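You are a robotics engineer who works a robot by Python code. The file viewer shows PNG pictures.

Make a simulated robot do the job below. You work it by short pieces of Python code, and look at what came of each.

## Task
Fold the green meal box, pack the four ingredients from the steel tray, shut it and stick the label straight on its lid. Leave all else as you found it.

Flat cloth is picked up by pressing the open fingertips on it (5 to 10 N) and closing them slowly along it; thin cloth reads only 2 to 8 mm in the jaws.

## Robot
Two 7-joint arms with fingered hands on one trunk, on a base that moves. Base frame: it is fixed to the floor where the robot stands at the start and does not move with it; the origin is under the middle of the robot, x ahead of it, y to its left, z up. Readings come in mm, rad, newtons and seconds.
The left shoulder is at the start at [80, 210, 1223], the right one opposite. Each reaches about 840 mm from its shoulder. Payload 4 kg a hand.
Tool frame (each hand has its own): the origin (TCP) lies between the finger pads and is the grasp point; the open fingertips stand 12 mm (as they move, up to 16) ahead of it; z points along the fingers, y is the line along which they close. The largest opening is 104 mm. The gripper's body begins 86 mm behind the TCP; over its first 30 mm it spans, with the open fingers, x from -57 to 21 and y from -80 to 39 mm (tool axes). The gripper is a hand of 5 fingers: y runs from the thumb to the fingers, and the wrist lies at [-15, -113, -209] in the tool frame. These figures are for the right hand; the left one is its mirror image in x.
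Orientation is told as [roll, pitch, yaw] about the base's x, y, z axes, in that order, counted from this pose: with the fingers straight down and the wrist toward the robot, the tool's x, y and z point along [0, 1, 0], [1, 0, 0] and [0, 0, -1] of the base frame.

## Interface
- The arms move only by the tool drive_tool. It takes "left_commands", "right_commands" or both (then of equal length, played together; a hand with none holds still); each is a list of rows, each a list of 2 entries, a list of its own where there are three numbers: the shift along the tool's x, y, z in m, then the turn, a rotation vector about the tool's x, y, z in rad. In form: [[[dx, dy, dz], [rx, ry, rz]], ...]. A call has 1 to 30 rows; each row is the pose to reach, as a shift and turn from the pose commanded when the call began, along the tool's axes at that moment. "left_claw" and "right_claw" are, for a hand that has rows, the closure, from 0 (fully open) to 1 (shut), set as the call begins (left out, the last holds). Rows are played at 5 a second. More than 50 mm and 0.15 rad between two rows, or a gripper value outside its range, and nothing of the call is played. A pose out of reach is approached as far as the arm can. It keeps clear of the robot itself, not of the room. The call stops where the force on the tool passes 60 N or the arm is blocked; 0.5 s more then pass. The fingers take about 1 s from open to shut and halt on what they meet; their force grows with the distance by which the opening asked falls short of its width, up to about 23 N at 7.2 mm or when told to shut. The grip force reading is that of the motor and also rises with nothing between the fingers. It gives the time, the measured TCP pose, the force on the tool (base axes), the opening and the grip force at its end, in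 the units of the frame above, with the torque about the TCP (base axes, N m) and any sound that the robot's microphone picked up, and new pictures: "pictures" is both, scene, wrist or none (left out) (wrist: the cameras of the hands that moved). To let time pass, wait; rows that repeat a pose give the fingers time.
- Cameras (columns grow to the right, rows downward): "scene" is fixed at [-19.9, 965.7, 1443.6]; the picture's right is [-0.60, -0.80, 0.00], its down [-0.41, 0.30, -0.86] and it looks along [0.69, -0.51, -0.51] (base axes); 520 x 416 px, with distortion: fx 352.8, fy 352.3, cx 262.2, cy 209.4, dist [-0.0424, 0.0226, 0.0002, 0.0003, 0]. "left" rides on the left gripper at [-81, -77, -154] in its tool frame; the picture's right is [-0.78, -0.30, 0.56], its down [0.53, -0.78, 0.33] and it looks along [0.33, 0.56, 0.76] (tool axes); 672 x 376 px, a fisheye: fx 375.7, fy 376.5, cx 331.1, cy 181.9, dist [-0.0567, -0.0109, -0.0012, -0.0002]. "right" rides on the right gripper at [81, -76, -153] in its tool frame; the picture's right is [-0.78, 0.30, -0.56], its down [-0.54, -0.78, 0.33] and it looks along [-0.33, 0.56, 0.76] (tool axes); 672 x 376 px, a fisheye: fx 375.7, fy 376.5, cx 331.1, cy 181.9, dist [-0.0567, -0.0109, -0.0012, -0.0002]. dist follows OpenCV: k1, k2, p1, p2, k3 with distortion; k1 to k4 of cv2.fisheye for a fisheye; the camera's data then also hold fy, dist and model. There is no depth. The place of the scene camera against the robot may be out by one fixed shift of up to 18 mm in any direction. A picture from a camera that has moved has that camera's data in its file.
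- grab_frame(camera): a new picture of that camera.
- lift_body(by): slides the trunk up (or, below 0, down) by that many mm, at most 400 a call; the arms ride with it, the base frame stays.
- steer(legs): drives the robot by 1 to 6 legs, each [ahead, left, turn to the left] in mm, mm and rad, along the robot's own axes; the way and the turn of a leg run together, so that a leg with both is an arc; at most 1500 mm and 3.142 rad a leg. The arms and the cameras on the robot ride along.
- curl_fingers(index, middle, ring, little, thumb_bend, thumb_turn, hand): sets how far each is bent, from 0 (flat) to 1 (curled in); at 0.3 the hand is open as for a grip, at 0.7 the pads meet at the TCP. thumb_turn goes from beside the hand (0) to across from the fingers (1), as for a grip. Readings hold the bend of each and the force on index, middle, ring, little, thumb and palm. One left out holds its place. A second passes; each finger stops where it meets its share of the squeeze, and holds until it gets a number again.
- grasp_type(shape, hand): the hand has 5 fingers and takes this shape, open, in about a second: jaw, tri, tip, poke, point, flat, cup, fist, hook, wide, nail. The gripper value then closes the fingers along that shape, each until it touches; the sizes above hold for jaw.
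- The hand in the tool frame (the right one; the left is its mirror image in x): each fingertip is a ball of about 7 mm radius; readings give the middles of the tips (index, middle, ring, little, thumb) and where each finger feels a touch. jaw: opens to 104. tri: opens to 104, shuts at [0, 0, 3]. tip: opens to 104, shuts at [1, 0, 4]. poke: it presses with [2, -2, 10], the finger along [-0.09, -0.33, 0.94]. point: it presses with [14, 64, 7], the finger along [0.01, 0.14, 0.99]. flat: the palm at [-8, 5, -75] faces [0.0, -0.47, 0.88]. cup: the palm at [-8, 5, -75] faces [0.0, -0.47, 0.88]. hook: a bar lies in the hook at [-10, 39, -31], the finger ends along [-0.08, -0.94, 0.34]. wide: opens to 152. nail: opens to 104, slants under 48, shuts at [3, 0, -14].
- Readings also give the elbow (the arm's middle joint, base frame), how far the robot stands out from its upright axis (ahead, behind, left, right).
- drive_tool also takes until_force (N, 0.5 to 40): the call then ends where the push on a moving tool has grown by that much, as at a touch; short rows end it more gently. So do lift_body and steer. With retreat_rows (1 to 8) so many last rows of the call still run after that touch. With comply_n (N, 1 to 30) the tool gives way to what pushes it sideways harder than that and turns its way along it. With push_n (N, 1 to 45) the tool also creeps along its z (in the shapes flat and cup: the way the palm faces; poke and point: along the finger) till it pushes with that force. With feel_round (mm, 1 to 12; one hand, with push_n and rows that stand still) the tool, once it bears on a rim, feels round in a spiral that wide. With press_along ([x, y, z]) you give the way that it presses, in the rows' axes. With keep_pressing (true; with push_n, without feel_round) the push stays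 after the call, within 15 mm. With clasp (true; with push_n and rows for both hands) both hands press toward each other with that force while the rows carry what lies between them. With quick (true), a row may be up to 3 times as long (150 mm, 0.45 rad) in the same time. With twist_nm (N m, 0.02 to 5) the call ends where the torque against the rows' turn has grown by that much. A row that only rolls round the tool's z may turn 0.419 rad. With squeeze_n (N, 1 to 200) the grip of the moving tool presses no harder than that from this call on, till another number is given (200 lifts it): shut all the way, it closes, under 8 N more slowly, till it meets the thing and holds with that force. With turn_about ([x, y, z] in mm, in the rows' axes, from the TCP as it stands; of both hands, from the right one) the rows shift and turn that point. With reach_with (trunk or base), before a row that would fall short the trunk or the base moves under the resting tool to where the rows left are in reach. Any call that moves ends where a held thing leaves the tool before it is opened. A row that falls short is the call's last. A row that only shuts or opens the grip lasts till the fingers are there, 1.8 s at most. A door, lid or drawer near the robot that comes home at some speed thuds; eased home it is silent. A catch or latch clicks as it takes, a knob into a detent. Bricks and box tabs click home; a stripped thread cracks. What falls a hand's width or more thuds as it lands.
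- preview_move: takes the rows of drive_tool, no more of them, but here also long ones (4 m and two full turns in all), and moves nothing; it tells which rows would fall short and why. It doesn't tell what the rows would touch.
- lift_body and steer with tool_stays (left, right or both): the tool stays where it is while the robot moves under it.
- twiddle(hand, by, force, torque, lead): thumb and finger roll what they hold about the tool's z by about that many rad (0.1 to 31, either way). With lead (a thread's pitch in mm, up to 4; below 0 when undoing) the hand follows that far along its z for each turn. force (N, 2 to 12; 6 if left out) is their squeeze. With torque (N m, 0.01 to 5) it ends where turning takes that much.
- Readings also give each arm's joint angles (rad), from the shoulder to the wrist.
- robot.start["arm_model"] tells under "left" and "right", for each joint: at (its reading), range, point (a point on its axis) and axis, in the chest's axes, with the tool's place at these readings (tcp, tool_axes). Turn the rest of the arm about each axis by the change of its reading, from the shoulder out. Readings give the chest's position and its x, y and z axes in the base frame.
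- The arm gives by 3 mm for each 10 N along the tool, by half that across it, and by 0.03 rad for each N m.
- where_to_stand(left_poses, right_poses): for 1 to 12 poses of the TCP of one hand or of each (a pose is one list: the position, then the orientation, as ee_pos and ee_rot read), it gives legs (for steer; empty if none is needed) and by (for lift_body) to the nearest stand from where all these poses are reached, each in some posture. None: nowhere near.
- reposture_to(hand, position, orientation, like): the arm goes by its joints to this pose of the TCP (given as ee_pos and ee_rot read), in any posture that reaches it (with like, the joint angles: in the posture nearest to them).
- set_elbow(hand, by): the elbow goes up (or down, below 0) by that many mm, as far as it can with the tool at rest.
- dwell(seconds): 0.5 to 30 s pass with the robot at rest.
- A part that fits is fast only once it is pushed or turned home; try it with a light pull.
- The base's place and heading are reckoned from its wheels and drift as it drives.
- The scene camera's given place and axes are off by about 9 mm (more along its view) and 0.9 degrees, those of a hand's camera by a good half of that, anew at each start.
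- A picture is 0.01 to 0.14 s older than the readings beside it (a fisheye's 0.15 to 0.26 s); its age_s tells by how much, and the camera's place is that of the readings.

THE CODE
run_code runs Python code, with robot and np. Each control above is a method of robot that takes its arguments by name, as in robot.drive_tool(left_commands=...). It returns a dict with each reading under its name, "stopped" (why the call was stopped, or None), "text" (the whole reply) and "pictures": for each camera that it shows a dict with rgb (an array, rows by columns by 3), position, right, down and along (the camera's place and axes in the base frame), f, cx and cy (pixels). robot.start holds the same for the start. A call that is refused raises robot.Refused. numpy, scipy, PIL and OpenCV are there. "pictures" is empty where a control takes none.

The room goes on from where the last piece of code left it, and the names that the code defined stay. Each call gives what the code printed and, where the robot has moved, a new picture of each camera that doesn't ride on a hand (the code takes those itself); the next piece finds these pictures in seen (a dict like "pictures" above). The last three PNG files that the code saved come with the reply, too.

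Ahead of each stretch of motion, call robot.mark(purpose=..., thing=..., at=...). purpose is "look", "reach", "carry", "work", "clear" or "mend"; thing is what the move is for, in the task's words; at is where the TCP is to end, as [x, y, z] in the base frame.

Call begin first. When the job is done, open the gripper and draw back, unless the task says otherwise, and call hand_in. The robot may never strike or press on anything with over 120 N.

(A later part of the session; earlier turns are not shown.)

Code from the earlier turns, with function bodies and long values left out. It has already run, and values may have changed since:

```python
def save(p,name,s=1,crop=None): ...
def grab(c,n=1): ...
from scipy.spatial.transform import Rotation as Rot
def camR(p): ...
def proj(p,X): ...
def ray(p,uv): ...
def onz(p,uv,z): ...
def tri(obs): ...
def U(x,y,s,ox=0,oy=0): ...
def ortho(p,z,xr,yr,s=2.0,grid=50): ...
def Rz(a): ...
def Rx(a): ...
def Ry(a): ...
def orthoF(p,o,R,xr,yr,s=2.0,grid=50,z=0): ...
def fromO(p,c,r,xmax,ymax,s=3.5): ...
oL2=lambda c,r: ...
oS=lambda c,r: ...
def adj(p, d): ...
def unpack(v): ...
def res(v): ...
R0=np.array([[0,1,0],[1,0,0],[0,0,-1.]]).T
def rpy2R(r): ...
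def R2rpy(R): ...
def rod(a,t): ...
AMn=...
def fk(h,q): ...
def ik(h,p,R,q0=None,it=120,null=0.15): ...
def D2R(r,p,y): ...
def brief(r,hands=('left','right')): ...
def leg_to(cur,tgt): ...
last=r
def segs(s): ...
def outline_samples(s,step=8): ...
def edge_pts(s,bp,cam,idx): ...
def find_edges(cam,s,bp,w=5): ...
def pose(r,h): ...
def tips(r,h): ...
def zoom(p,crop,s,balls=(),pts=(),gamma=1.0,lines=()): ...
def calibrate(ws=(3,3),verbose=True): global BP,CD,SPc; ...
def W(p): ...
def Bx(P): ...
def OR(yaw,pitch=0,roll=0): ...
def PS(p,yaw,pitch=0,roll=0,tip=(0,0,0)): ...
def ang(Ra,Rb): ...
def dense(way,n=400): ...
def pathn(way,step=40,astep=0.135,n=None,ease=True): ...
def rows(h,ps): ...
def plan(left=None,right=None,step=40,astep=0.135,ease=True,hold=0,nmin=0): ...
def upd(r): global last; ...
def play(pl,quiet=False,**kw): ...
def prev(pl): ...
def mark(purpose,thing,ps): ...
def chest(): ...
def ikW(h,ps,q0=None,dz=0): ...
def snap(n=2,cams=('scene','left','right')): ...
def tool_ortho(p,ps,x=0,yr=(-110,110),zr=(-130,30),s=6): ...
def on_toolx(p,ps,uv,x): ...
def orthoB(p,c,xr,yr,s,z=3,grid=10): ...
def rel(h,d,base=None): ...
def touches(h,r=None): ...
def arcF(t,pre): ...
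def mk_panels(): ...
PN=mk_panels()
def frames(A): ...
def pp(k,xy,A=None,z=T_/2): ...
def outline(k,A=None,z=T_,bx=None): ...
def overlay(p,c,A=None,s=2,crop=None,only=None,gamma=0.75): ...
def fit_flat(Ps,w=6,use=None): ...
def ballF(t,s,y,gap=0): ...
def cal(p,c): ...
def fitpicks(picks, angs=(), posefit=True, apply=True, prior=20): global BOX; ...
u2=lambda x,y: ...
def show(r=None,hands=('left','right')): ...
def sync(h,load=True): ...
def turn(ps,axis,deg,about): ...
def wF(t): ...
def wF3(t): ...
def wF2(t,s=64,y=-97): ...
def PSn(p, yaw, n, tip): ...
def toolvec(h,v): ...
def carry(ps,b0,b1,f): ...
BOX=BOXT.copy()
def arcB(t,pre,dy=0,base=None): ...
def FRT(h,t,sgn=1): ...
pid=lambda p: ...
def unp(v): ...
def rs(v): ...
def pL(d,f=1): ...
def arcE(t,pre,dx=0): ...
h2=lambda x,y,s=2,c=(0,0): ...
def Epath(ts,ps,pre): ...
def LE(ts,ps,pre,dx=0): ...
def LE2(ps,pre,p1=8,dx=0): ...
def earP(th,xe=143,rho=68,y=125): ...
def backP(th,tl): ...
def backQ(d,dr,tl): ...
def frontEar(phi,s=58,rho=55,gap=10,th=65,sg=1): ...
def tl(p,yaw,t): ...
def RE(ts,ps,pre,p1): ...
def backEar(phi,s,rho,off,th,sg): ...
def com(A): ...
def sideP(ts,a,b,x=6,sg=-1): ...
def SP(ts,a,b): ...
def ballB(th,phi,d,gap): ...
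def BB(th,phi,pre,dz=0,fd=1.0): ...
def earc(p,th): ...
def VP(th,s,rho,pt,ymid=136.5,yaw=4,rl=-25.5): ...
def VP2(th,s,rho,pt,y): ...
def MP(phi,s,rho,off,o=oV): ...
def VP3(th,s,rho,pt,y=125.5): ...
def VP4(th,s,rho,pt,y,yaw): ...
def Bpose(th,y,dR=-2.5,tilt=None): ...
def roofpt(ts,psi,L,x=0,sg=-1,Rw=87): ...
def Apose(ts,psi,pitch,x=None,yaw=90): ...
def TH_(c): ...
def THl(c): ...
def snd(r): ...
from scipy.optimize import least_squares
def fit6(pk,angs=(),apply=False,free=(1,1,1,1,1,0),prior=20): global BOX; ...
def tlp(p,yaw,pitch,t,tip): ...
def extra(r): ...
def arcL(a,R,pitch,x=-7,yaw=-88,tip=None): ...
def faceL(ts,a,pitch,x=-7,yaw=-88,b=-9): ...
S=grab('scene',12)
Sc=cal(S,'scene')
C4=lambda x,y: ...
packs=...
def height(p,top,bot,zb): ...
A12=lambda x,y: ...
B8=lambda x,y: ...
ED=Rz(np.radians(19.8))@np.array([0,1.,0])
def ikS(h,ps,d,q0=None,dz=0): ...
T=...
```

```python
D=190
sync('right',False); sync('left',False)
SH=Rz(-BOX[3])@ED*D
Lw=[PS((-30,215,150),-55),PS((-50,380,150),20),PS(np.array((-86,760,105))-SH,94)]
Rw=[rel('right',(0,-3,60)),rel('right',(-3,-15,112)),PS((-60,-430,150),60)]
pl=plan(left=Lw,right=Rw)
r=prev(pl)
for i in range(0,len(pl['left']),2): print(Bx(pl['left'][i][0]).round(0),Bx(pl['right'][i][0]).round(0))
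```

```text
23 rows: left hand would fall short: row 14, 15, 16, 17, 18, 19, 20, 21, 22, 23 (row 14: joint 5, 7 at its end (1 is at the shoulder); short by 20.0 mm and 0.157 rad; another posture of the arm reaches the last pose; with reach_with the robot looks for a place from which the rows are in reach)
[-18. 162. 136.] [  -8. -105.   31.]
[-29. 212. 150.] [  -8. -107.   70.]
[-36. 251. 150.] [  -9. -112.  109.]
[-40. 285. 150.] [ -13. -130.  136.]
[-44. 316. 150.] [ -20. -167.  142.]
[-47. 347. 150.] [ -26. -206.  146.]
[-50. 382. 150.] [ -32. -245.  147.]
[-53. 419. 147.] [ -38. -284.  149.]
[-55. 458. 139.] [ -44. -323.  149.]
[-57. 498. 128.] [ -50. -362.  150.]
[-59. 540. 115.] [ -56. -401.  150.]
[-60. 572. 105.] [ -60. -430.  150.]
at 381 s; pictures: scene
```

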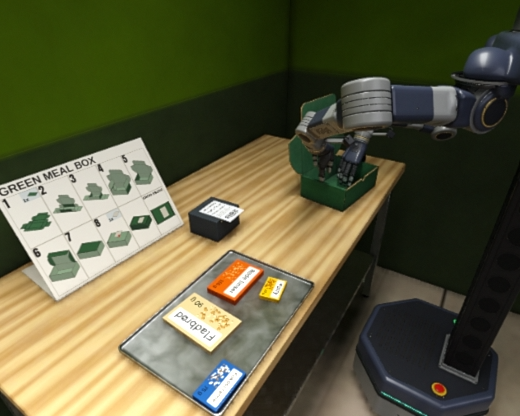

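```python
c0,A0=chest(); c1=c0+D*ED
def handpts(h,q,c,A):
    p,R,pts,ax=fk(h,q); P=A@p+c; Rw=A@R
    sg=-1 if h=='left' else 1
    loc=np.array([[0,0,0],[0,-60,9],[-11*sg,59,11],[-43*sg,57,-12],[81*sg,-77,-154]])
    return Bx(loc@Rw.T+P),Rw,Bx(pts@A.T+c)
q0=np.array(last['left_joint angles'])
tg=PS((-86,760,125),94)
for seed in ([0.06,0.67,0.9,1.19,-0.93,-1.14,0.73],[0.6,0.7,0.2,1.3,-0.5,-1.3,0.3]):
  for null in (0.15,0.0):
    q1,ep,er,pts=ik('left',A0.T@(tg[0]-c1),A0.T@tg[1],seed,null=null); print(q1.round(2),ep,er)
    for s in np.linspace(0,1,9):
        H,Rw,J=handpts('left',q0+(q1-q0)*s,c1,A0); print('   ',H[0].round(0),'minz',H[:,2].min().round(0),'maxx',H[:,0].max().round(0),'elbow',J[3].round(0),'wrist',J[5].round(0),'z',(Rz(-BOX[3])@Rw[:,2]).round(2))
```

```text
[ 0.02  0.91  0.99  1.35 -1.06 -1.29  0.48] 0.017583570395709784 7.596396358293942e-05
    [-44. 336. 131.] minz 115.0 maxx 13.0 elbow [-286.  632.  454.] wrist [-65. 473. 326.] z [ 0.02 -0.12 -0.99]
    [ 79. 242. 285.] minz 252.0 maxx 113.0 elbow [-258.  617.  420.] wrist [-34. 418. 401.] z [ 0.55 -0.33 -0.77]
    [137. 222. 485.] minz 423.0 maxx 151.0 elbow [-232.  595.  385.] wrist [-27. 395. 478.] z [ 0.87 -0.4  -0.29]
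    [144. 304. 658.] minz 529.0 maxx 166.0 elbow [-210.  565.  352.] wrist [-34. 409. 539.] z [ 0.97 -0.18  0.14]
    [125. 466. 738.] minz 610.0 maxx 149.0 elbow [-194.  530.  321.] wrist [-44. 453. 570.] z [0.93 0.23 0.29]
    [ 96. 648. 692.] minz 628.0 maxx 117.0 elbow [-185.  492.  294.] wrist [-52. 513. 563.] z [0.79 0.61 0.08]
    [ 58. 781. 536.] minz 483.0 maxx 72.0 elbow [-182.  453.  270.] wrist [-59. 574. 517.] z [ 0.58  0.72 -0.38]
    [ -1. 820. 324.] minz 287.0 maxx 35.0 elbow [-185.  415.  250.] wrist [-70. 622. 436.] z [ 0.3   0.48 -0.82]
    [-86. 760. 125.] minz 114.0 maxx 0.0 elbow [-194.  381.  233.] wrist [-93. 646. 334.] z [ 0.  0. -1.]
[ 0.09  0.84  0.85  1.35 -0.97 -1.36  0.53] 1.0738499846179813e-05 2.4660080094363592e-08
    [-44. 336. 131.] minz 115.0 maxx 13.0 elbow [-286.  632.  454.] wrist [-65. 473. 326.] z [ 0.02 -0.12 -0.99]
    [ 78. 246. 277.] minz 243.0 maxx 114.0 elbow [-260.  619.  418.] wrist [-35. 421. 394.] z [ 0.54 -0.33 -0.78]
    [142. 229. 465.] minz 411.0 maxx 154.0 elbow [-236.  597.  381.] wrist [-26. 399. 464.] z [ 0.86 -0.39 -0.33]
    [158. 310. 627.] minz 510.0 maxx 176.0 elbow [-217.  569.  346.] wrist [-29. 412. 519.] z [ 0.98 -0.18  0.08]
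    [146. 466. 702.] minz 585.0 maxx 165.0 elbow [-203.  536.  313.] wrist [-36. 452. 548.] z [0.95 0.22 0.21]
    [118. 640. 658.] minz 600.0 maxx 135.0 elbow [-196.  500.  283.] wrist [-44. 508. 543.] z [0.82 0.58 0.01]
    [ 74. 770. 511.] minz 458.0 maxx 85.0 elbow [-195.  463.  258.] wrist [-52. 567. 501.] z [ 0.6   0.68 -0.42]
    [  6. 811. 312.] minz 276.0 maxx 40.0 elbow [-200.  427.  236.] wrist [-66. 616. 428.] z [ 0.3   0.46 -0.83]
    [-86. 760. 125.] minz 114.0 maxx 0.0 elbow [-210.  395.  217.] wrist [-93. 646. 334.] z [ 0.  0. -1.]
[ 0.02  0.91  0.99  1.35 -1.06 -1.29  0.48] 0.017581506466580906 7.596562745703176e-05
    [-44. 336. 131.] minz 115.0 maxx 13.0 elbow [-286.  632.  454.] wrist [-65. 473. 326.] z [ 0.02 -0.12 -0.99]
    [ 79. 242. 285.] minz 252.0 maxx 113.0 elbow [-258.  617.  420.] wrist [-34. 418. 401.] z [ 0.55 -0.33 -0.77]
    [137. 222. 485.] minz 423.0 maxx 151.0 elbow [-232.  595.  385.] wrist [-27. 395. 478.] z [ 0.87 -0.4  -0.29]
    [144. 304. 658.] minz 529.0 maxx 166.0 elbow [-210.  565.  352.] wrist [-34. 409. 539.] z [ 0.97 -0.18  0.14]
    [125. 466. 738.] minz 610.0 maxx 149.0 elbow [-194.  530.  321.] wrist [-44. 453. 570.] z [0.93 0.23 0.29]
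    [ 96. 648. 692.] minz 628.0 maxx 117.0 elbow [-185.  492.  294.] wrist [-52. 513. 563.] z [0.79 0.61 0.08]
    [ 58. 781. 536.] minz 483.0 maxx 72.0 elbow [-182.  453.  270.] wrist [-59. 574. 517.] z [ 0.58  0.72 -0.38]
    [ -1. 820. 324.] minz 287.0 maxx 35.0 elbow [-185.  415.  250.] wrist [-70. 622. 436.] z [ 0.3   0.48 -0.82]
    [-86. 760. 125.] minz 114.0 maxx 0.0 elbow [-194.  381.  233.] wrist [-93. 646. 334.] z [ 0.  0. -1.]
[ 0.43  0.7   0.24  1.35 -0.64 -1.56  0.72] 2.3735416075517033e-05 6.546607792569712e-08
    [-44. 336. 131.] minz 115.0 maxx 13.0 elbow [-286.  632.  454.] wrist [-65. 473. 326.] z [ 0.02 -0.12 -0.99]
    [ 73. 268. 244.] minz 209.0 maxx 116.0 elbow [-271.  625.  414.] wrist [-40. 437. 368.] z [ 0.48 -0.31 -0.82]
    [152. 268. 386.] minz 338.0 maxx 176.0 elbow [-258.  612.  373.] wrist [-27. 424. 412.] z [ 0.81 -0.34 -0.48]
    [192. 346. 508.] minz 437.0 maxx 212.0 elbow [-249.  593.  334.] wrist [-22. 433. 448.] z [ 0.97 -0.14 -0.18]
    [196. 481. 564.] minz 493.0 maxx 211.0 elbow [-244.  570.  296.] wrist [-22. 463. 469.] z [ 0.98  0.19 -0.08]
    [167. 630. 531.] minz 471.0 maxx 176.0 elbow [-243.  543.  262.] wrist [-28. 507. 469.] z [ 0.84  0.49 -0.23]
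    [106. 744. 420.] minz 369.0 maxx 109.0 elbow [-248.  514.  232.] wrist [-40. 557. 445.] z [ 0.59  0.58 -0.56]
    [ 18. 790. 269.] minz 235.0 maxx 49.0 elbow [-257.  484.  205.] wrist [-60. 606. 398.] z [ 0.29  0.4  -0.87]
    [-86. 760. 125.] minz 114.0 maxx 0.0 elbow [-270.  455.  183.] wrist [-93. 646. 334.] z [ 0.  0. -1.]
at 381 s; pictures: none, as the robot has not moved
```

```python
from scipy.optimize import minimize
lo,hi=AMn['left']['rg'].T
def pathinfo(qs,n=9):
    out=[]
    for a,b in zip(qs[:-1],qs[1:]):
        out.append([handpts('left',a+(b-a)*s,c1,A0) for s in np.linspace(0,1,n)])
    return out
def dev(seg):
    P=np.array([x[0][0] for x in seg]); a,b=P[0],P[-1]; t=np.clip((P-a)@(b-a)/((b-a)@(b-a)+1e-9),0,1); return np.linalg.norm(P-a-np.outer(t,b-a),axis=1).max()
# single segment: scan final postures along the self-motion
for q3 in (0.6,0.2,-0.3,-0.8,-1.3,-1.8):
    def f(q):
        p,R,_,_=fk('left',q); return np.r_[(A0@p+c1-tg[0])/300,Rot.from_matrix(A0@R@tg[1].T).as_rotvec(),q[2]-q3]
    s=least_squares(f,[0.6,0.8,q3,1.3,0.3,-1.5,0.5],bounds=(lo+0.03,hi-0.03)); seg=pathinfo([q0,s.x])[0]
    print(q3,s.x.round(2),round(s.cost,5),'dev',dev(seg).round(0))
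q1=np.array([0.43,0.7,0.24,1.35,-0.64,-1.56,0.72])
def cost(qv):
    segs=pathinfo([q0,qv,q1],7); P=np.array([x[0] for s in segs for x in s])
    L=np.linalg.norm(np.diff(P[:,0],axis=0),axis=1).sum()
    return L+5*np.clip(112-P[:,:,2].min(),0,None)+3*np.clip(P[:,:,0].max()-60,0,None)+60*(np.abs(qv-q0).max()+np.abs(q1-qv).max())
best=None
for seed in ([0.7,1.3,-1.6,1.5,1.2,-0.3,0.0],[0.7,1.3,-1.2,1.5,0.3,-0.2,0.8],[0.8,1.5,-1.8,1.5,1.8,-0.5,-0.5]):
    s=minimize(cost,seed,method='Nelder-Mead',options=dict(maxfev=1500,xatol=0.01,fatol=0.5)); print(s.x.round(2),s.fun)
    if best is None or s.fun<best.fun: best=s
qv=best.x
for seg in pathinfo([q0,qv,q1],6):
    print('dev',dev(seg))
    for H,Rw,J in seg: print('   ',H[0].round(0),'minz',H[:,2].min().round(0),'maxx',H[:,0].max().round(0),'elbow',J[3].round(0),'ypr',Rot.from_matrix(Rz(-BOX[3])@Rw@R0.T).as_euler('ZYX',degrees=True).round(0))
```

```text
0.6 [ 0.22  0.76  0.6   1.35 -0.82 -1.46  0.61] 0.0 dev 562.0
0.2 [ 0.46  0.69  0.2   1.35 -0.61 -1.57  0.74] 0.0 dev 496.0
-0.3 [ 0.78  0.7  -0.3   1.35 -0.35 -1.67  0.92] 0.0 dev 419.0
-0.8 [ 1.06  0.83 -0.8   1.35 -0.03 -1.71  1.15] 0.0 dev 347.0
-1.3 [ 1.25  1.09 -1.3   1.35  0.4  -1.65  1.46] 0.0 dev 284.0
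-1.8 [ 1.26  1.49 -1.8   1.35  0.88 -1.42  1.77] 0.0 dev 232.0
[ 1.73  0.18 -1.62  2.18 -0.05 -0.28 -0.  ] 1095.549840881699
[ 1.98  0.46 -2.02  1.95  0.2  -0.4  -1.34] 1042.7161551055583
[ 2.26  0.44 -1.9   2.17  0.71 -0.7   0.47] 868.6521137583356
dev 52.037321929560385
    [-44. 336. 131.] minz 115.0 maxx 13.0 elbow [-286.  632.  454.] ypr [-74.  -7.  -0.]
    [-23. 330. 151.] minz 113.0 maxx 39.0 elbow [-361.  658.  382.] ypr [-53. -30.  -2.]
    [  3. 377. 175.] minz 129.0 maxx 58.0 elbow [-441.  646.  313.] ypr [-22. -42. -11.]
    [  2. 443. 183.] minz 138.0 maxx 55.0 elbow [-505.  598.  250.] ypr [ 10. -41. -25.]
    [-22. 483. 185.] minz 148.0 maxx 27.0 elbow [-538.  526.  197.] ypr [ 31. -32. -35.]
    [-47. 486. 211.] minz 180.0 maxx -1.0 elbow [-533.  448.  157.] ypr [ 39. -25. -44.]
dev 79.9372611469146
    [-47. 486. 211.] minz 180.0 maxx -1.0 elbow [-533.  448.  157.] ypr [ 39. -25. -44.]
    [-47. 605. 175.] minz 143.0 maxx -7.0 elbow [-501.  487.  160.] ypr [ 43. -24. -23.]
    [-54. 714. 185.] minz 152.0 maxx -25.0 elbow [-451.  513.  164.] ypr [ 53. -24. -11.]
    [-68. 785. 200.] minz 169.0 maxx -54.0 elbow [-390.  519.  168.] ypr [ 68. -22.  -7.]
    [-80. 804. 184.] minz 160.0 maxx -31.0 elbow [-325.  500.  175.] ypr [ 82. -14.  -6.]
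    [-84. 760. 126.] minz 116.0 maxx 2.0 elbow [-269.  455.  184.] ypr [94. -0.  0.]
at 381 s; pictures: none, as the robot has not moved
```

```python
def tryp(Lw,Rw=None,**k):
    pl=plan(left=Lw,right=Rw,**k)
    if len(pl['left'])>30: return pl,'too long %d'%len(pl['left'])
    r=robot.preview_move(**{h+'_commands':rows(h,p) for h,p in pl.items()}); return pl,r['text'].split('\n')[0][:150]
END=PS(np.array((-86,760,115))-SH,94)
for p1,p2,p3 in [(-15,-20,-10),(-22,-30,-15),(-27,-35,-20),(-30,-42,-25),(-35,-48,-30),(-20,-40,-30)]:
    for ro in (0,-15):
        Lw=[PS((0,200,165),-40,p1),PS((5,290,180),-5,p2,ro),PS((-15,410,175),40,p3,ro),END]
        pl,t=tryp(Lw); print(p1,p2,p3,ro,len(pl['left']),t)
```

```text
-15 -20 -10 0 24 left hand would fall short: row 13, 14, 15, 16, 17, 18, 19, 20, 21, 22, 23, 24 (row 13: joint 5, 7 at its end (1 is at the shoulder); short by 4.0 mm 
-15 -20 -10 -15 24 left hand would fall short: row 15, 16, 17, 18, 19, 20, 21, 22, 23, 24 (row 15: joint 5, 7 at its end (1 is at the shoulder); short by 7.0 mm and 0.05
-22 -30 -15 0 24 every row is in reach
-22 -30 -15 -15 24 every row is in reach
-27 -35 -20 0 25 every row is in reach
-27 -35 -20 -15 25 every row is in reach
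-30 -42 -25 0 25 every row is in reach
-30 -42 -25 -15 25 every row is in reach
-35 -48 -30 0 26 every row is in reach
-35 -48 -30 -15 26 left hand would fall short: row 17, 18, 19, 20, 21, 22, 23, 24, 25, 26 (row 17: joint 7 at its end (1 is at the shoulder); short by 19.0 mm and 0.122 
-20 -40 -30 0 25 every row is in reach
-20 -40 -30 -15 25 every row is in reach
at 383 s; pictures: scene
```

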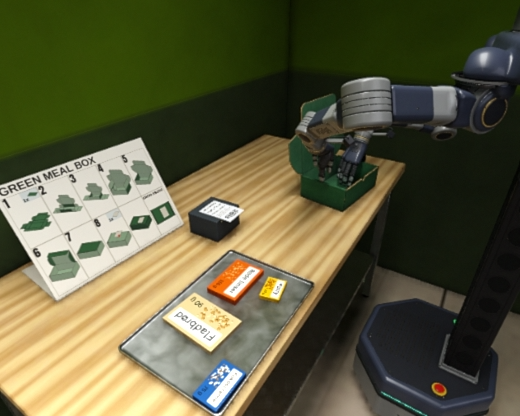

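```python
ext=[PS(np.array(p)-SH,y) for p,y in [((-50,380,150),45),((0,0,130),0),((-54,615,100),10),((-233,843,30),8),((-147,580,15),25)]]
for p1,p2,p3,ro in [(-20,-26,-14,0),(-22,-30,-15,0),(-22,-30,-15,-15),(-24,-32,-18,0),(-27,-35,-20,0),(-27,-35,-20,-15),(-30,-42,-25,0),(-20,-40,-30,0)]:
    Lw=[PS((0,200,165),-40,p1),PS((5,290,180),-5,p2,ro),PS((-15,410,175),40,p3,ro),END]
    pl=plan(left=Lw)
    r=robot.preview_move(left_commands=rows('left',pl['left']+ext)); print(p1,p2,p3,ro,len(pl['left']),r['text'].split('\n')[0][:170])
print({k:v for k,v in r.items() if k not in ('pictures','text')})
```

```text
-20 -26 -14 0 24 left hand would fall short: row 26, 27 (row 26: the arm would meet the other arm; short by 87.0 mm and 0.192 rad; another posture of the arm reaches the last pose; with r
-22 -30 -15 0 24 left hand would fall short: row 26, 27 (row 26: the arm would meet the other arm; short by 87.0 mm and 0.192 rad; another posture of the arm reaches the last pose; with r
-22 -30 -15 -15 24 left hand would fall short: row 26, 27 (row 26: the arm would meet the other arm; short by 87.0 mm and 0.192 rad; another posture of the arm reaches the last pose; with r
-24 -32 -18 0 25 left hand would fall short: row 27, 28, 29 (row 27: the arm would meet the other arm; short by 86.0 mm and 0.192 rad; another posture of the arm reaches the last pose; wi
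-27 -35 -20 0 25 left hand would fall short: row 27, 28 (row 27: the arm would meet the other arm; short by 86.0 mm and 0.192 rad; another posture of the arm reaches the last pose; with r
-27 -35 -20 -15 25 left hand would fall short: row 27, 28 (row 27: the arm would meet the other arm; short by 86.0 mm and 0.192 rad; another posture of the arm reaches the last pose; with r
-30 -42 -25 0 25 left hand would fall short: row 27, 28 (row 27: the arm would meet the other arm; short by 86.0 mm and 0.192 rad; another posture of the arm reaches the last pose; with r
-20 -40 -30 0 25 left hand would fall short: row 27, 28 (row 27: the arm would meet the other arm; short by 86.0 mm and 0.192 rad; another posture of the arm reaches the last pose; with r
{'stopped': None, 'left hand would fall short': 'row 27, 28 (row 27: the arm would meet the other arm; short by 86.0 mm and 0.192 rad; another posture of the arm reaches the last pose; with reach_with the robot looks for a place from which the rows are in reach)', 'left fingertips at the last pose, as now bent (base frame)': [[553.0, 381.0, 809.0], [543.0, 395.0, 809.0], [534.0, 408.0, 813.0], [526.0, 421.0, 825.0], [505.0, 353.0, 810.0]]}
at 385 s; pictures: scene
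```

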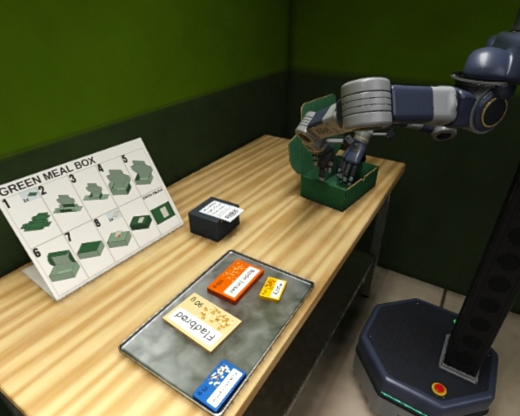

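```python
for p1,p2,p3,ro in [(-20,-26,-14,0),(-22,-30,-15,0),(-22,-30,-15,-15),(-24,-32,-18,0),(-27,-35,-20,0),(-27,-35,-20,-15),(-30,-42,-25,0),(-20,-40,-30,0)]:
    Lw=[PS((0,200,165),-40,p1),PS((5,290,180),-5,p2,ro),PS((-15,410,175),40,p3,ro),END]
    pl=plan(left=Lw,right=Rw)
    n=len(pl['left']); e=ext[:30-n]
    r=robot.preview_move(left_commands=rows('left',pl['left']+e),right_commands=rows('right',pl['right']+[pl['right'][-1]]*len(e))); print(p1,p2,p3,ro,n,r['text'].split('\n')[0][:170])
```

```text
Traceback (most recent call last):
  File "code12", line 32, in plan
    n=max([len(pathn(w,step,astep,ease=ease)) for w in ws.values()]+[nmin])
               ~~~~~^^^^^^^^^^^^^^^^^^^^^^^^
  File "code12", line 19, in pathn
    Pp,Rs=dense(way)
          ~~~~~^^^^^
  File "code12", line 13, in dense
    way=[way[0]]+[w for a,w in zip(way,way[1:]) if np.linalg.norm(w[0]-a[0])+100*ang(a[1],w[1])>0.02]
                                                                                 ~~~^^^^^^^^^^^
  File "code12", line 11, in ang
    def ang(Ra,Rb): return np.linalg.norm(Rot.from_matrix(Ra.T@Rb).as_rotvec())
                                                          ~~~~^~~
ValueError: matmul: Input operand 1 does not have enough dimensions (has 0, gufunc core with signature (n?,k),(k,m?)->(n?,m?) requires 1)
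at 385 s; pictures: none, as the robot has not moved
```

```python
RW=[rel('right',(0,-3,60)),rel('right',(-3,-15,112)),PS((-60,-430,150),60)]
for p1,p2,p3,ro in [(-20,-26,-14,0),(-22,-30,-15,0),(-22,-30,-15,-15),(-24,-32,-18,0),(-27,-35,-20,0),(-27,-35,-20,-15),(-30,-42,-25,0),(-20,-40,-30,0)]:
    Lw=[PS((0,200,165),-40,p1),PS((5,290,180),-5,p2,ro),PS((-15,410,175),40,p3,ro),END]
    pl=plan(left=Lw,right=RW)
    n=len(pl['left']); e=ext[:30-n]
    r=robot.preview_move(left_commands=rows('left',pl['left']+e),right_commands=rows('right',pl['right']+[pl['right'][-1]]*len(e))); print(p1,p2,p3,ro,n,r['text'].split('\n')[0][:170])
```

```text
-20 -26 -14 0 24 every row is in reach
-22 -30 -15 0 24 every row is in reach
-22 -30 -15 -15 24 every row is in reach
-24 -32 -18 0 25 every row is in reach
-27 -35 -20 0 25 every row is in reach
-27 -35 -20 -15 25 every row is in reach
-30 -42 -25 0 25 every row is in reach
-20 -40 -30 0 25 every row is in reach
at 388 s; pictures: scene
```

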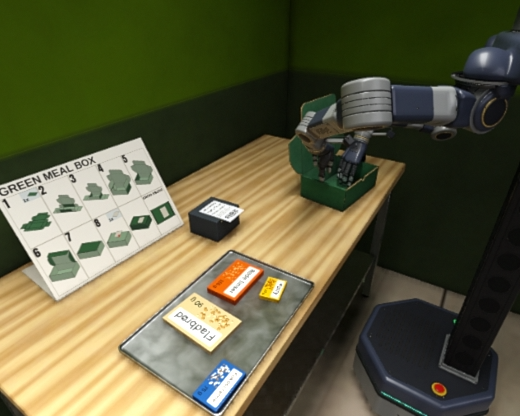

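```python
Lw=[PS((-20,205,165),-40,-24),PS((-10,295,180),-5,-32),PS((-22,410,175),40,-18),END]
pl=plan(left=Lw,right=RW)
n=len(pl['left']); e=ext[:30-n]
r=robot.preview_move(left_commands=rows('left',pl['left']+e),right_commands=rows('right',pl['right']+[pl['right'][-1]]*len(e))); t=r['text'].split('\n')[0][:170]; print(t)
if t.startswith('every'):
    mark('reach','flatbread in the steel tray',END)
    r=play(pl,left_claw=0.0); extra(r)
    Pq=snap(2,('left','right')); save(Pq['left'],'a.png',2); save(Pq['right'],'b.png',2)
```

```text
every row is in reach
t 396.1 stopped None []
  left tcp [-59.3 576.4 111.8] ypr [93.7  0.2  0.1] err [ 0.4  4.6 -3.2] F [ 1.4 -0.8  0. ] open 102.4 ff [0.1, 0.1, 0.1, 0.0, 0.0, 0.1]
     tips [[-57.3, 631.7, 107.6], [-73.2, 634.3, 107.8], [-90.0, 634.4, 111.7], [-105.6, 630.9, 130.3], [-55.9, 516.5, 109.8]] q [1.223, 1.614, -1.997, 1.351, 1.038, -1.276, 1.855] elbow [-344.  475.  442.]
  right tcp [ -61.5 -426.   156.4] ypr [59.9  2.9 -0.8] err [-1.5  4.   6.4] F [ 0.  -0.4  0.3] open 101.6 ff [0.1, 0.0, 0.0, 0.0, 0.0, 0.0]
     tips [[-37.6, -373.0, 151.1], [-22.8, -380.5, 150.0], [-8.4, -388.2, 152.3], [3.7, -397.9, 172.2], [-91.3, -477.4, 157.4]] q [1.682, 0.925, -1.079, 1.649, 1.468, -1.773, -1.11] elbow [-368. -471.  233.]
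[]
at 396 s; pictures: scene, a.png, b.png
```

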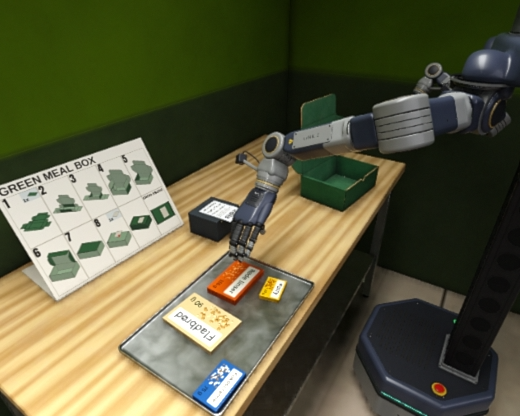

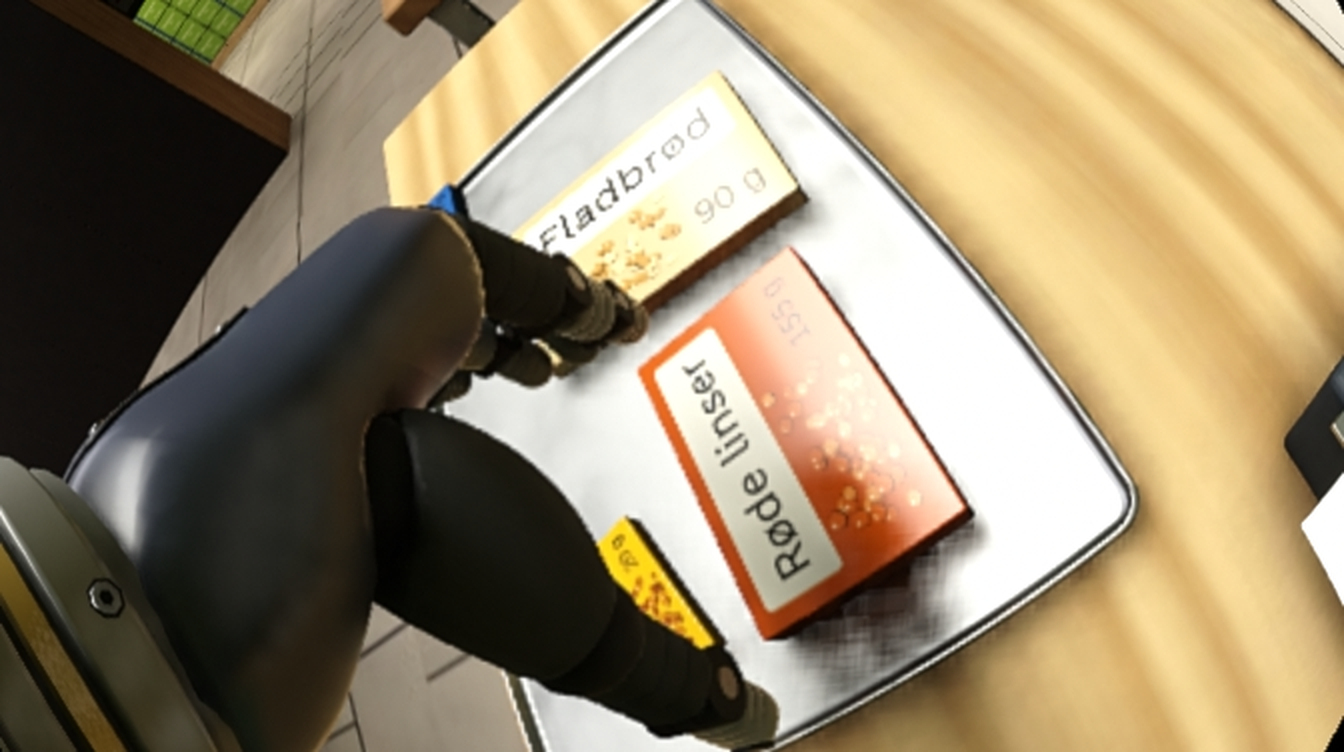

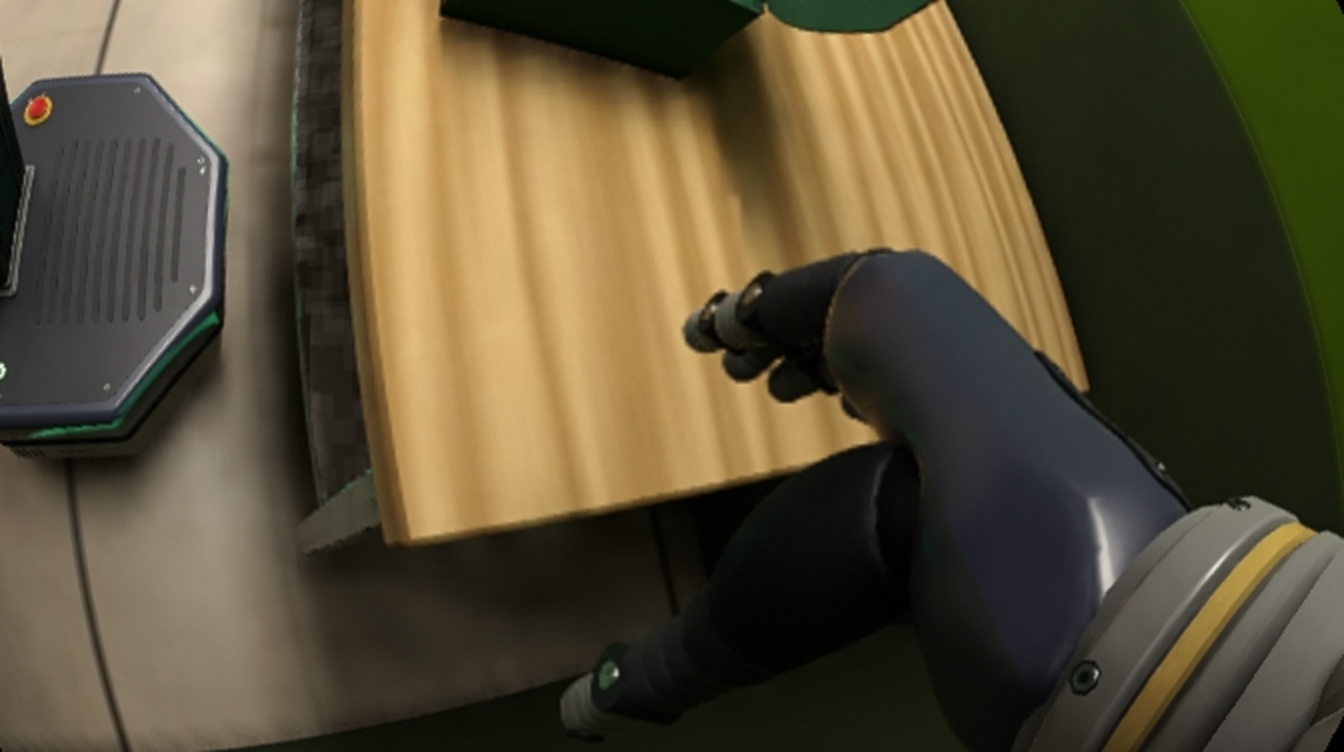

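```python
L1=grab('left',4); Lc=cal(L1,'left')
obs={'oA':((790,246),A12(86,452)),'oB':((970,512),A12(455,103)),'oC':((765,638),A12(768,238)),'oD':((638,372),A12(418,608)),
'f1':((720,71),B8(60,262)),'f2':((805,193),B8(315,58)),'y1':((628,517),A12(708,545)),'y2':((718,641),A12(820,318)),'b1':((448,186),B8(303,878)),
'tray_fr':((1135,500),C4(525,280))}
for k,(u,v) in obs.items():
    X,e=tri([(Lc,h2(*u)),(Sc,v)]); print(k,Bx(X).round(1),e)
save(zoom(Lc,(200,0,440,200),5,gamma=1.5),'a.png'); save(zoom(Lc,(280,170,580,376),4,gamma=1.5),'b.png')
save(zoom(Lc,(195,70,265,130),14,gamma=1.0),'c.png')
```

```text
oA [-24.3 689.   20.7] [0.9, 0.9]
oB [ -4.5 558.9  21.5] [0.8, 0.8]
oC [-88.6 548.7  21. ] [1.4, 1.4]
oD [-107.5  676.1   20.6] [0.4, 0.4]
f1 [-15.7 816.2  14.8] [0.3, 0.3]
f2 [ -8.1 715.3  13.9] [0.6, 0.6]
y1 [-135.   620.7   13.4] [0.3, 0.3]
y2 [-109.9  555.8   15.1] [0.9, 0.9]
b1 [-211.   891.3   18. ] [0.2, 0.2]
tray_fr [ 47.  535.2  11.5] [2.3, 2.3]
at 396 s; pictures: a.png, b.png, c.png
```

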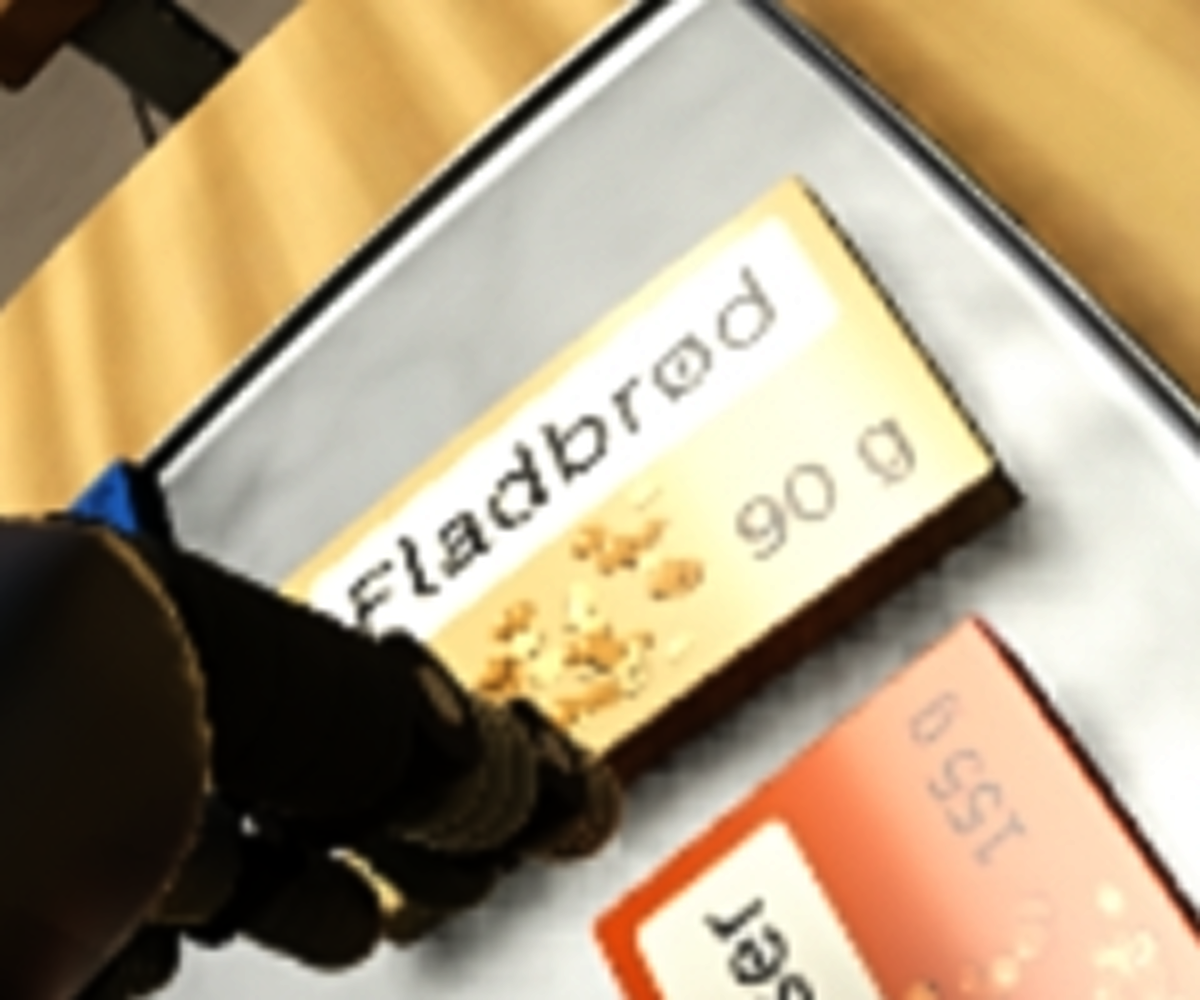

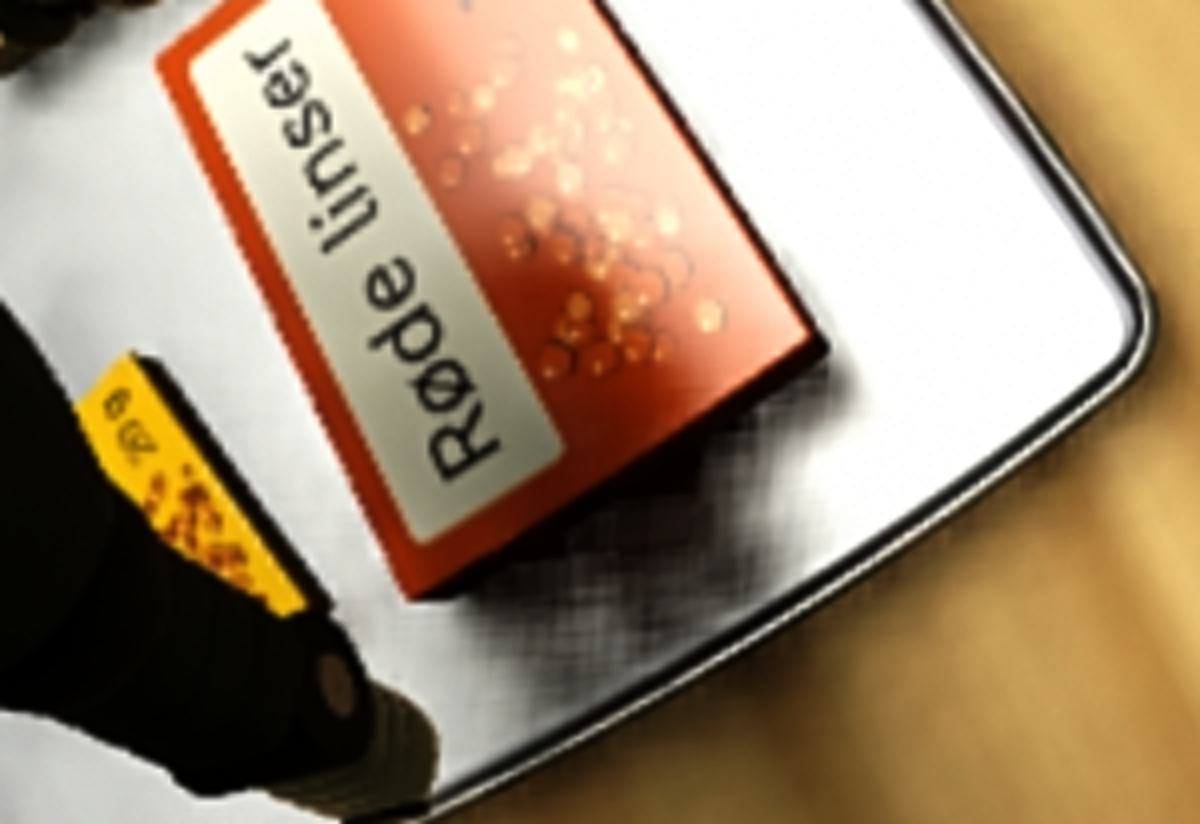

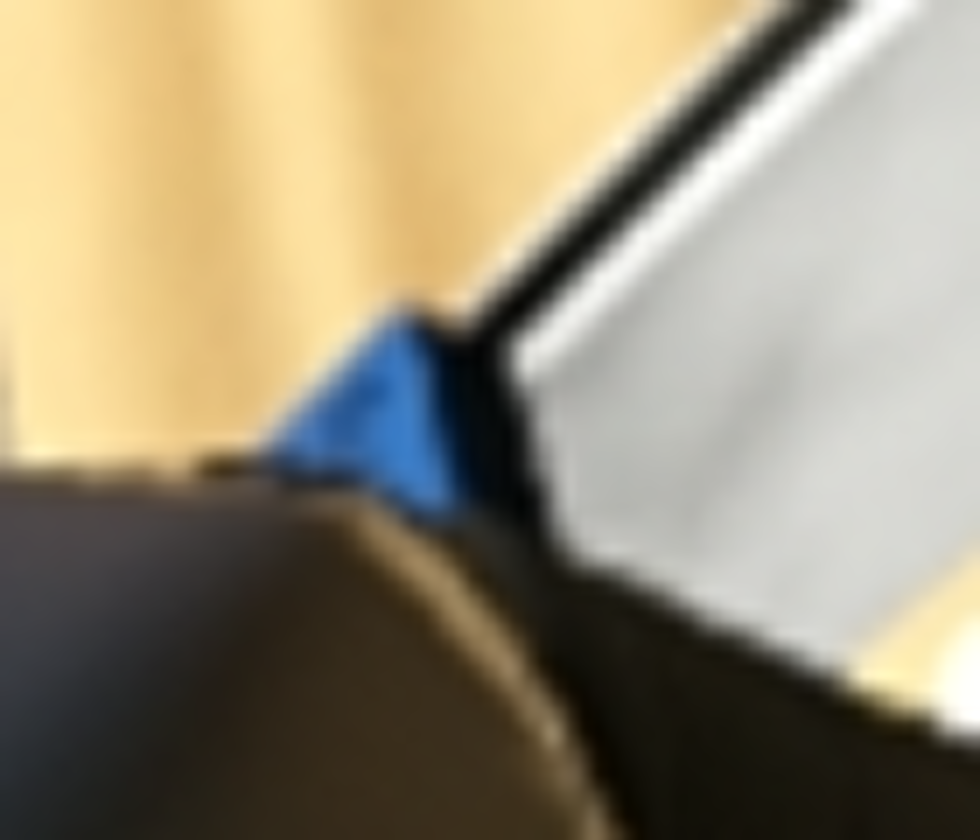

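```python
PK={'orange':(21,[A12(86,452),A12(455,103),A12(768,238),A12(418,608)]),
    'yellow':(14,[A12(708,545),A12(820,318),A12(1046,372),A12(945,600)]),
    'flat':(14.4,[B8(60,262),B8(315,58),B8(697,290),B8(445,533)]),
    'blue':(18.5,[B8(303,878),B8(548,590),B8(728,712),B8(487,1002)])}
PW={k:np.array([onz(Sc,u,BOX[2]+z) for u in v]) for k,(z,v) in PK.items()}
def pinfo(k):
    P=Bx(PW[k]); e=np.roll(P,-1,0)-P; Ln=np.linalg.norm(e,axis=1); a=np.degrees(np.arctan2(e[:,1],e[:,0])); a=(a+45)%90-45
    return P.mean(0),Ln,(a*Ln).sum()/Ln.sum()
for k in PW: print(k,[np.round(x,1) for x in pinfo(k)])
cur=last['robot x, y, heading']; tgt=[cur[0]+D*ED[0],cur[1]+D*ED[1],cur[2]]
mark('reach','flatbread in the steel tray',PS((-86,760,115),94))
r=upd(robot.steer(legs=[leg_to(cur,tgt)])); sync('left',False); sync('right',False); show(r); extra(r); print(r['robot x, y, heading'],tgt)
L2=grab('left',3); L2c=cal(L2,'left')
cl=lambda P: np.vstack([P,P[:1]])
dl=lambda P: np.vstack([np.linspace(a,b,8) for a,b in zip(P[:-1],P[1:])])
save(zoom(L2c,(0,0,672,376),2,lines=[dl(cl(P)) for P in PW.values()],gamma=1.3),'a.png')
```

```text
orange [array([-56.9, 617.6,  21. ]), array([132.6,  85.3, 129.9,  83.6]), np.float64(8.4)]
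yellow [array([-145.9,  578.3,   14. ]), array([71.8, 50.7, 70.2, 49.7]), np.float64(21.1)]
flat [array([-87.1, 761. ,  14.4]), array([100.4, 152. , 100. , 150. ]), np.float64(3.7)]
blue [array([-232.9,  843.9,   18.5]), array([89.7, 57.1, 86. , 53.1]), np.float64(6.3)]
t 398.1 stopped None []
  left tcp [-86.2 764.7 112.5] ypr [93.7  0.2  0.1] err [0. 0. 0.] F [0.3 0.6 0. ] open 102.4 ff [0.0, 0.0, 0.0, 0.0, 0.0, 0.0]
     tips [[-84.2, 819.9, 108.3], [-100.1, 822.6, 108.5], [-117.0, 822.6, 112.4], [-132.5, 819.1, 131.0], [-82.8, 704.8, 110.5]] q [1.222, 1.614, -1.997, 1.353, 1.038, -1.276, 1.855] elbow [-369.  665.  441.]
  right tcp [ -89.4 -236.3  157.6] ypr [59.9  3.  -1. ] err [0. 0. 0.] F [ 0.6  1.1 -0.4] open 101.6 ff [0.1, 0.1, 0.0, 0.1, 0.0, 0.0]
     tips [[-65.5, -183.4, 152.2], [-50.6, -190.9, 151.2], [-36.2, -198.5, 153.6], [-24.2, -208.2, 173.5], [-119.2, -287.7, 158.7]] q [1.686, 0.923, -1.079, 1.653, 1.468, -1.773, -1.112] elbow [-393. -284.  232.]
[]
[228.8, 59.8, 0.316] [np.float64(228.63979515339463), np.float64(58.46734610130285), 0.324]
at 398 s; pictures: scene, a.png
```

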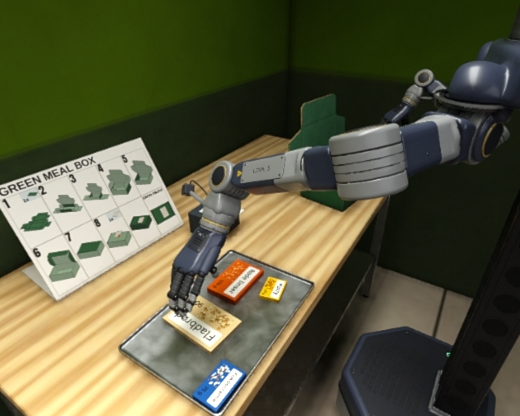

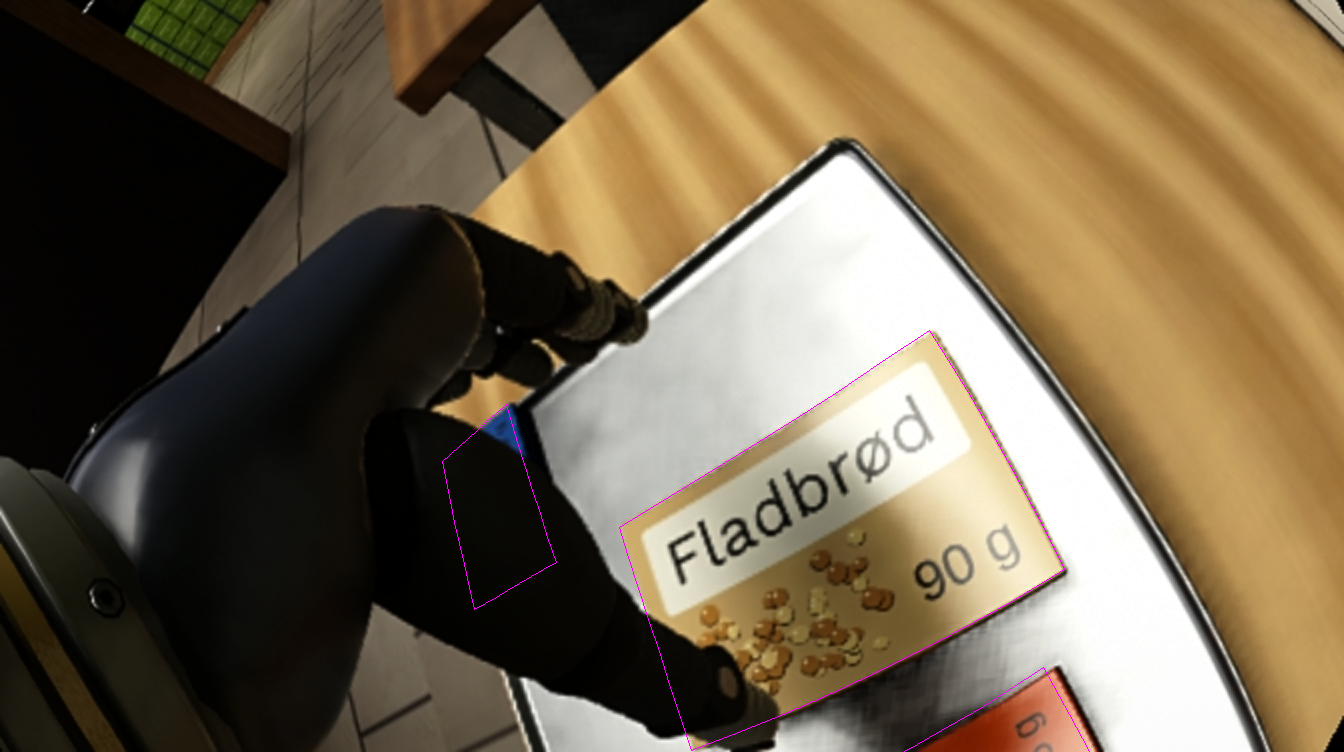

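```python
G=PS((-84,763,12),93.7,-0.8)
mark('reach','flatbread',G)
r=upd(robot.grasp_type(shape='wide',hand='left')); print(r['left_opening'],r['left_fingertips'])
pl=plan(left=[PS((-84,763,38),93.7,-0.8)],hold=1)
r=play(pl,left_claw=0.22); print(r['left_fingertips'])
L2=grab('left',3); L2c=cal(L2,'left')
save(zoom(L2c,(200,100,672,376),3,lines=[dl(cl(P)) for P in PW.values()],balls=tips(last,'left')[[0,1,2,4]],gamma=1.0),'a.png')
```

```text
151.5 [[-6.4, 82.4, -11.9], [11.5, 82.3, -13.3], [27.5, 82.2, -15.6], [45.3, 76.2, -36.1], [-0.8, -84.0, -15.0]]
t 400.4 stopped None []
  left tcp [-82.4 762.4  36.1] ypr [93.9 -0.6  0. ] err [ 1.6 -0.6 -1.9] F [ 0.4 -0.7  0.2] open 118.3 ff [0.1, 0.0, 0.0, 0.0, 0.0, 0.0]
     tips [[-80.4, 823.7, 35.3], [-97.9, 824.9, 35.8], [-113.6, 827.2, 41.7], [-129.3, 823.2, 60.8], [-78.7, 701.6, 36.2]] q [1.161, 1.464, -2.093, 1.239, 0.923, -1.183, 1.943] elbow [-350.  658.  398.]
[[-6.1, 61.0, 1.4], [11.3, 63.4, 0.9], [26.8, 66.8, -4.9], [42.7, 64.0, -24.1], [0.4, -61.0, -0.7]]
at 400 s; pictures: scene, a.png
```

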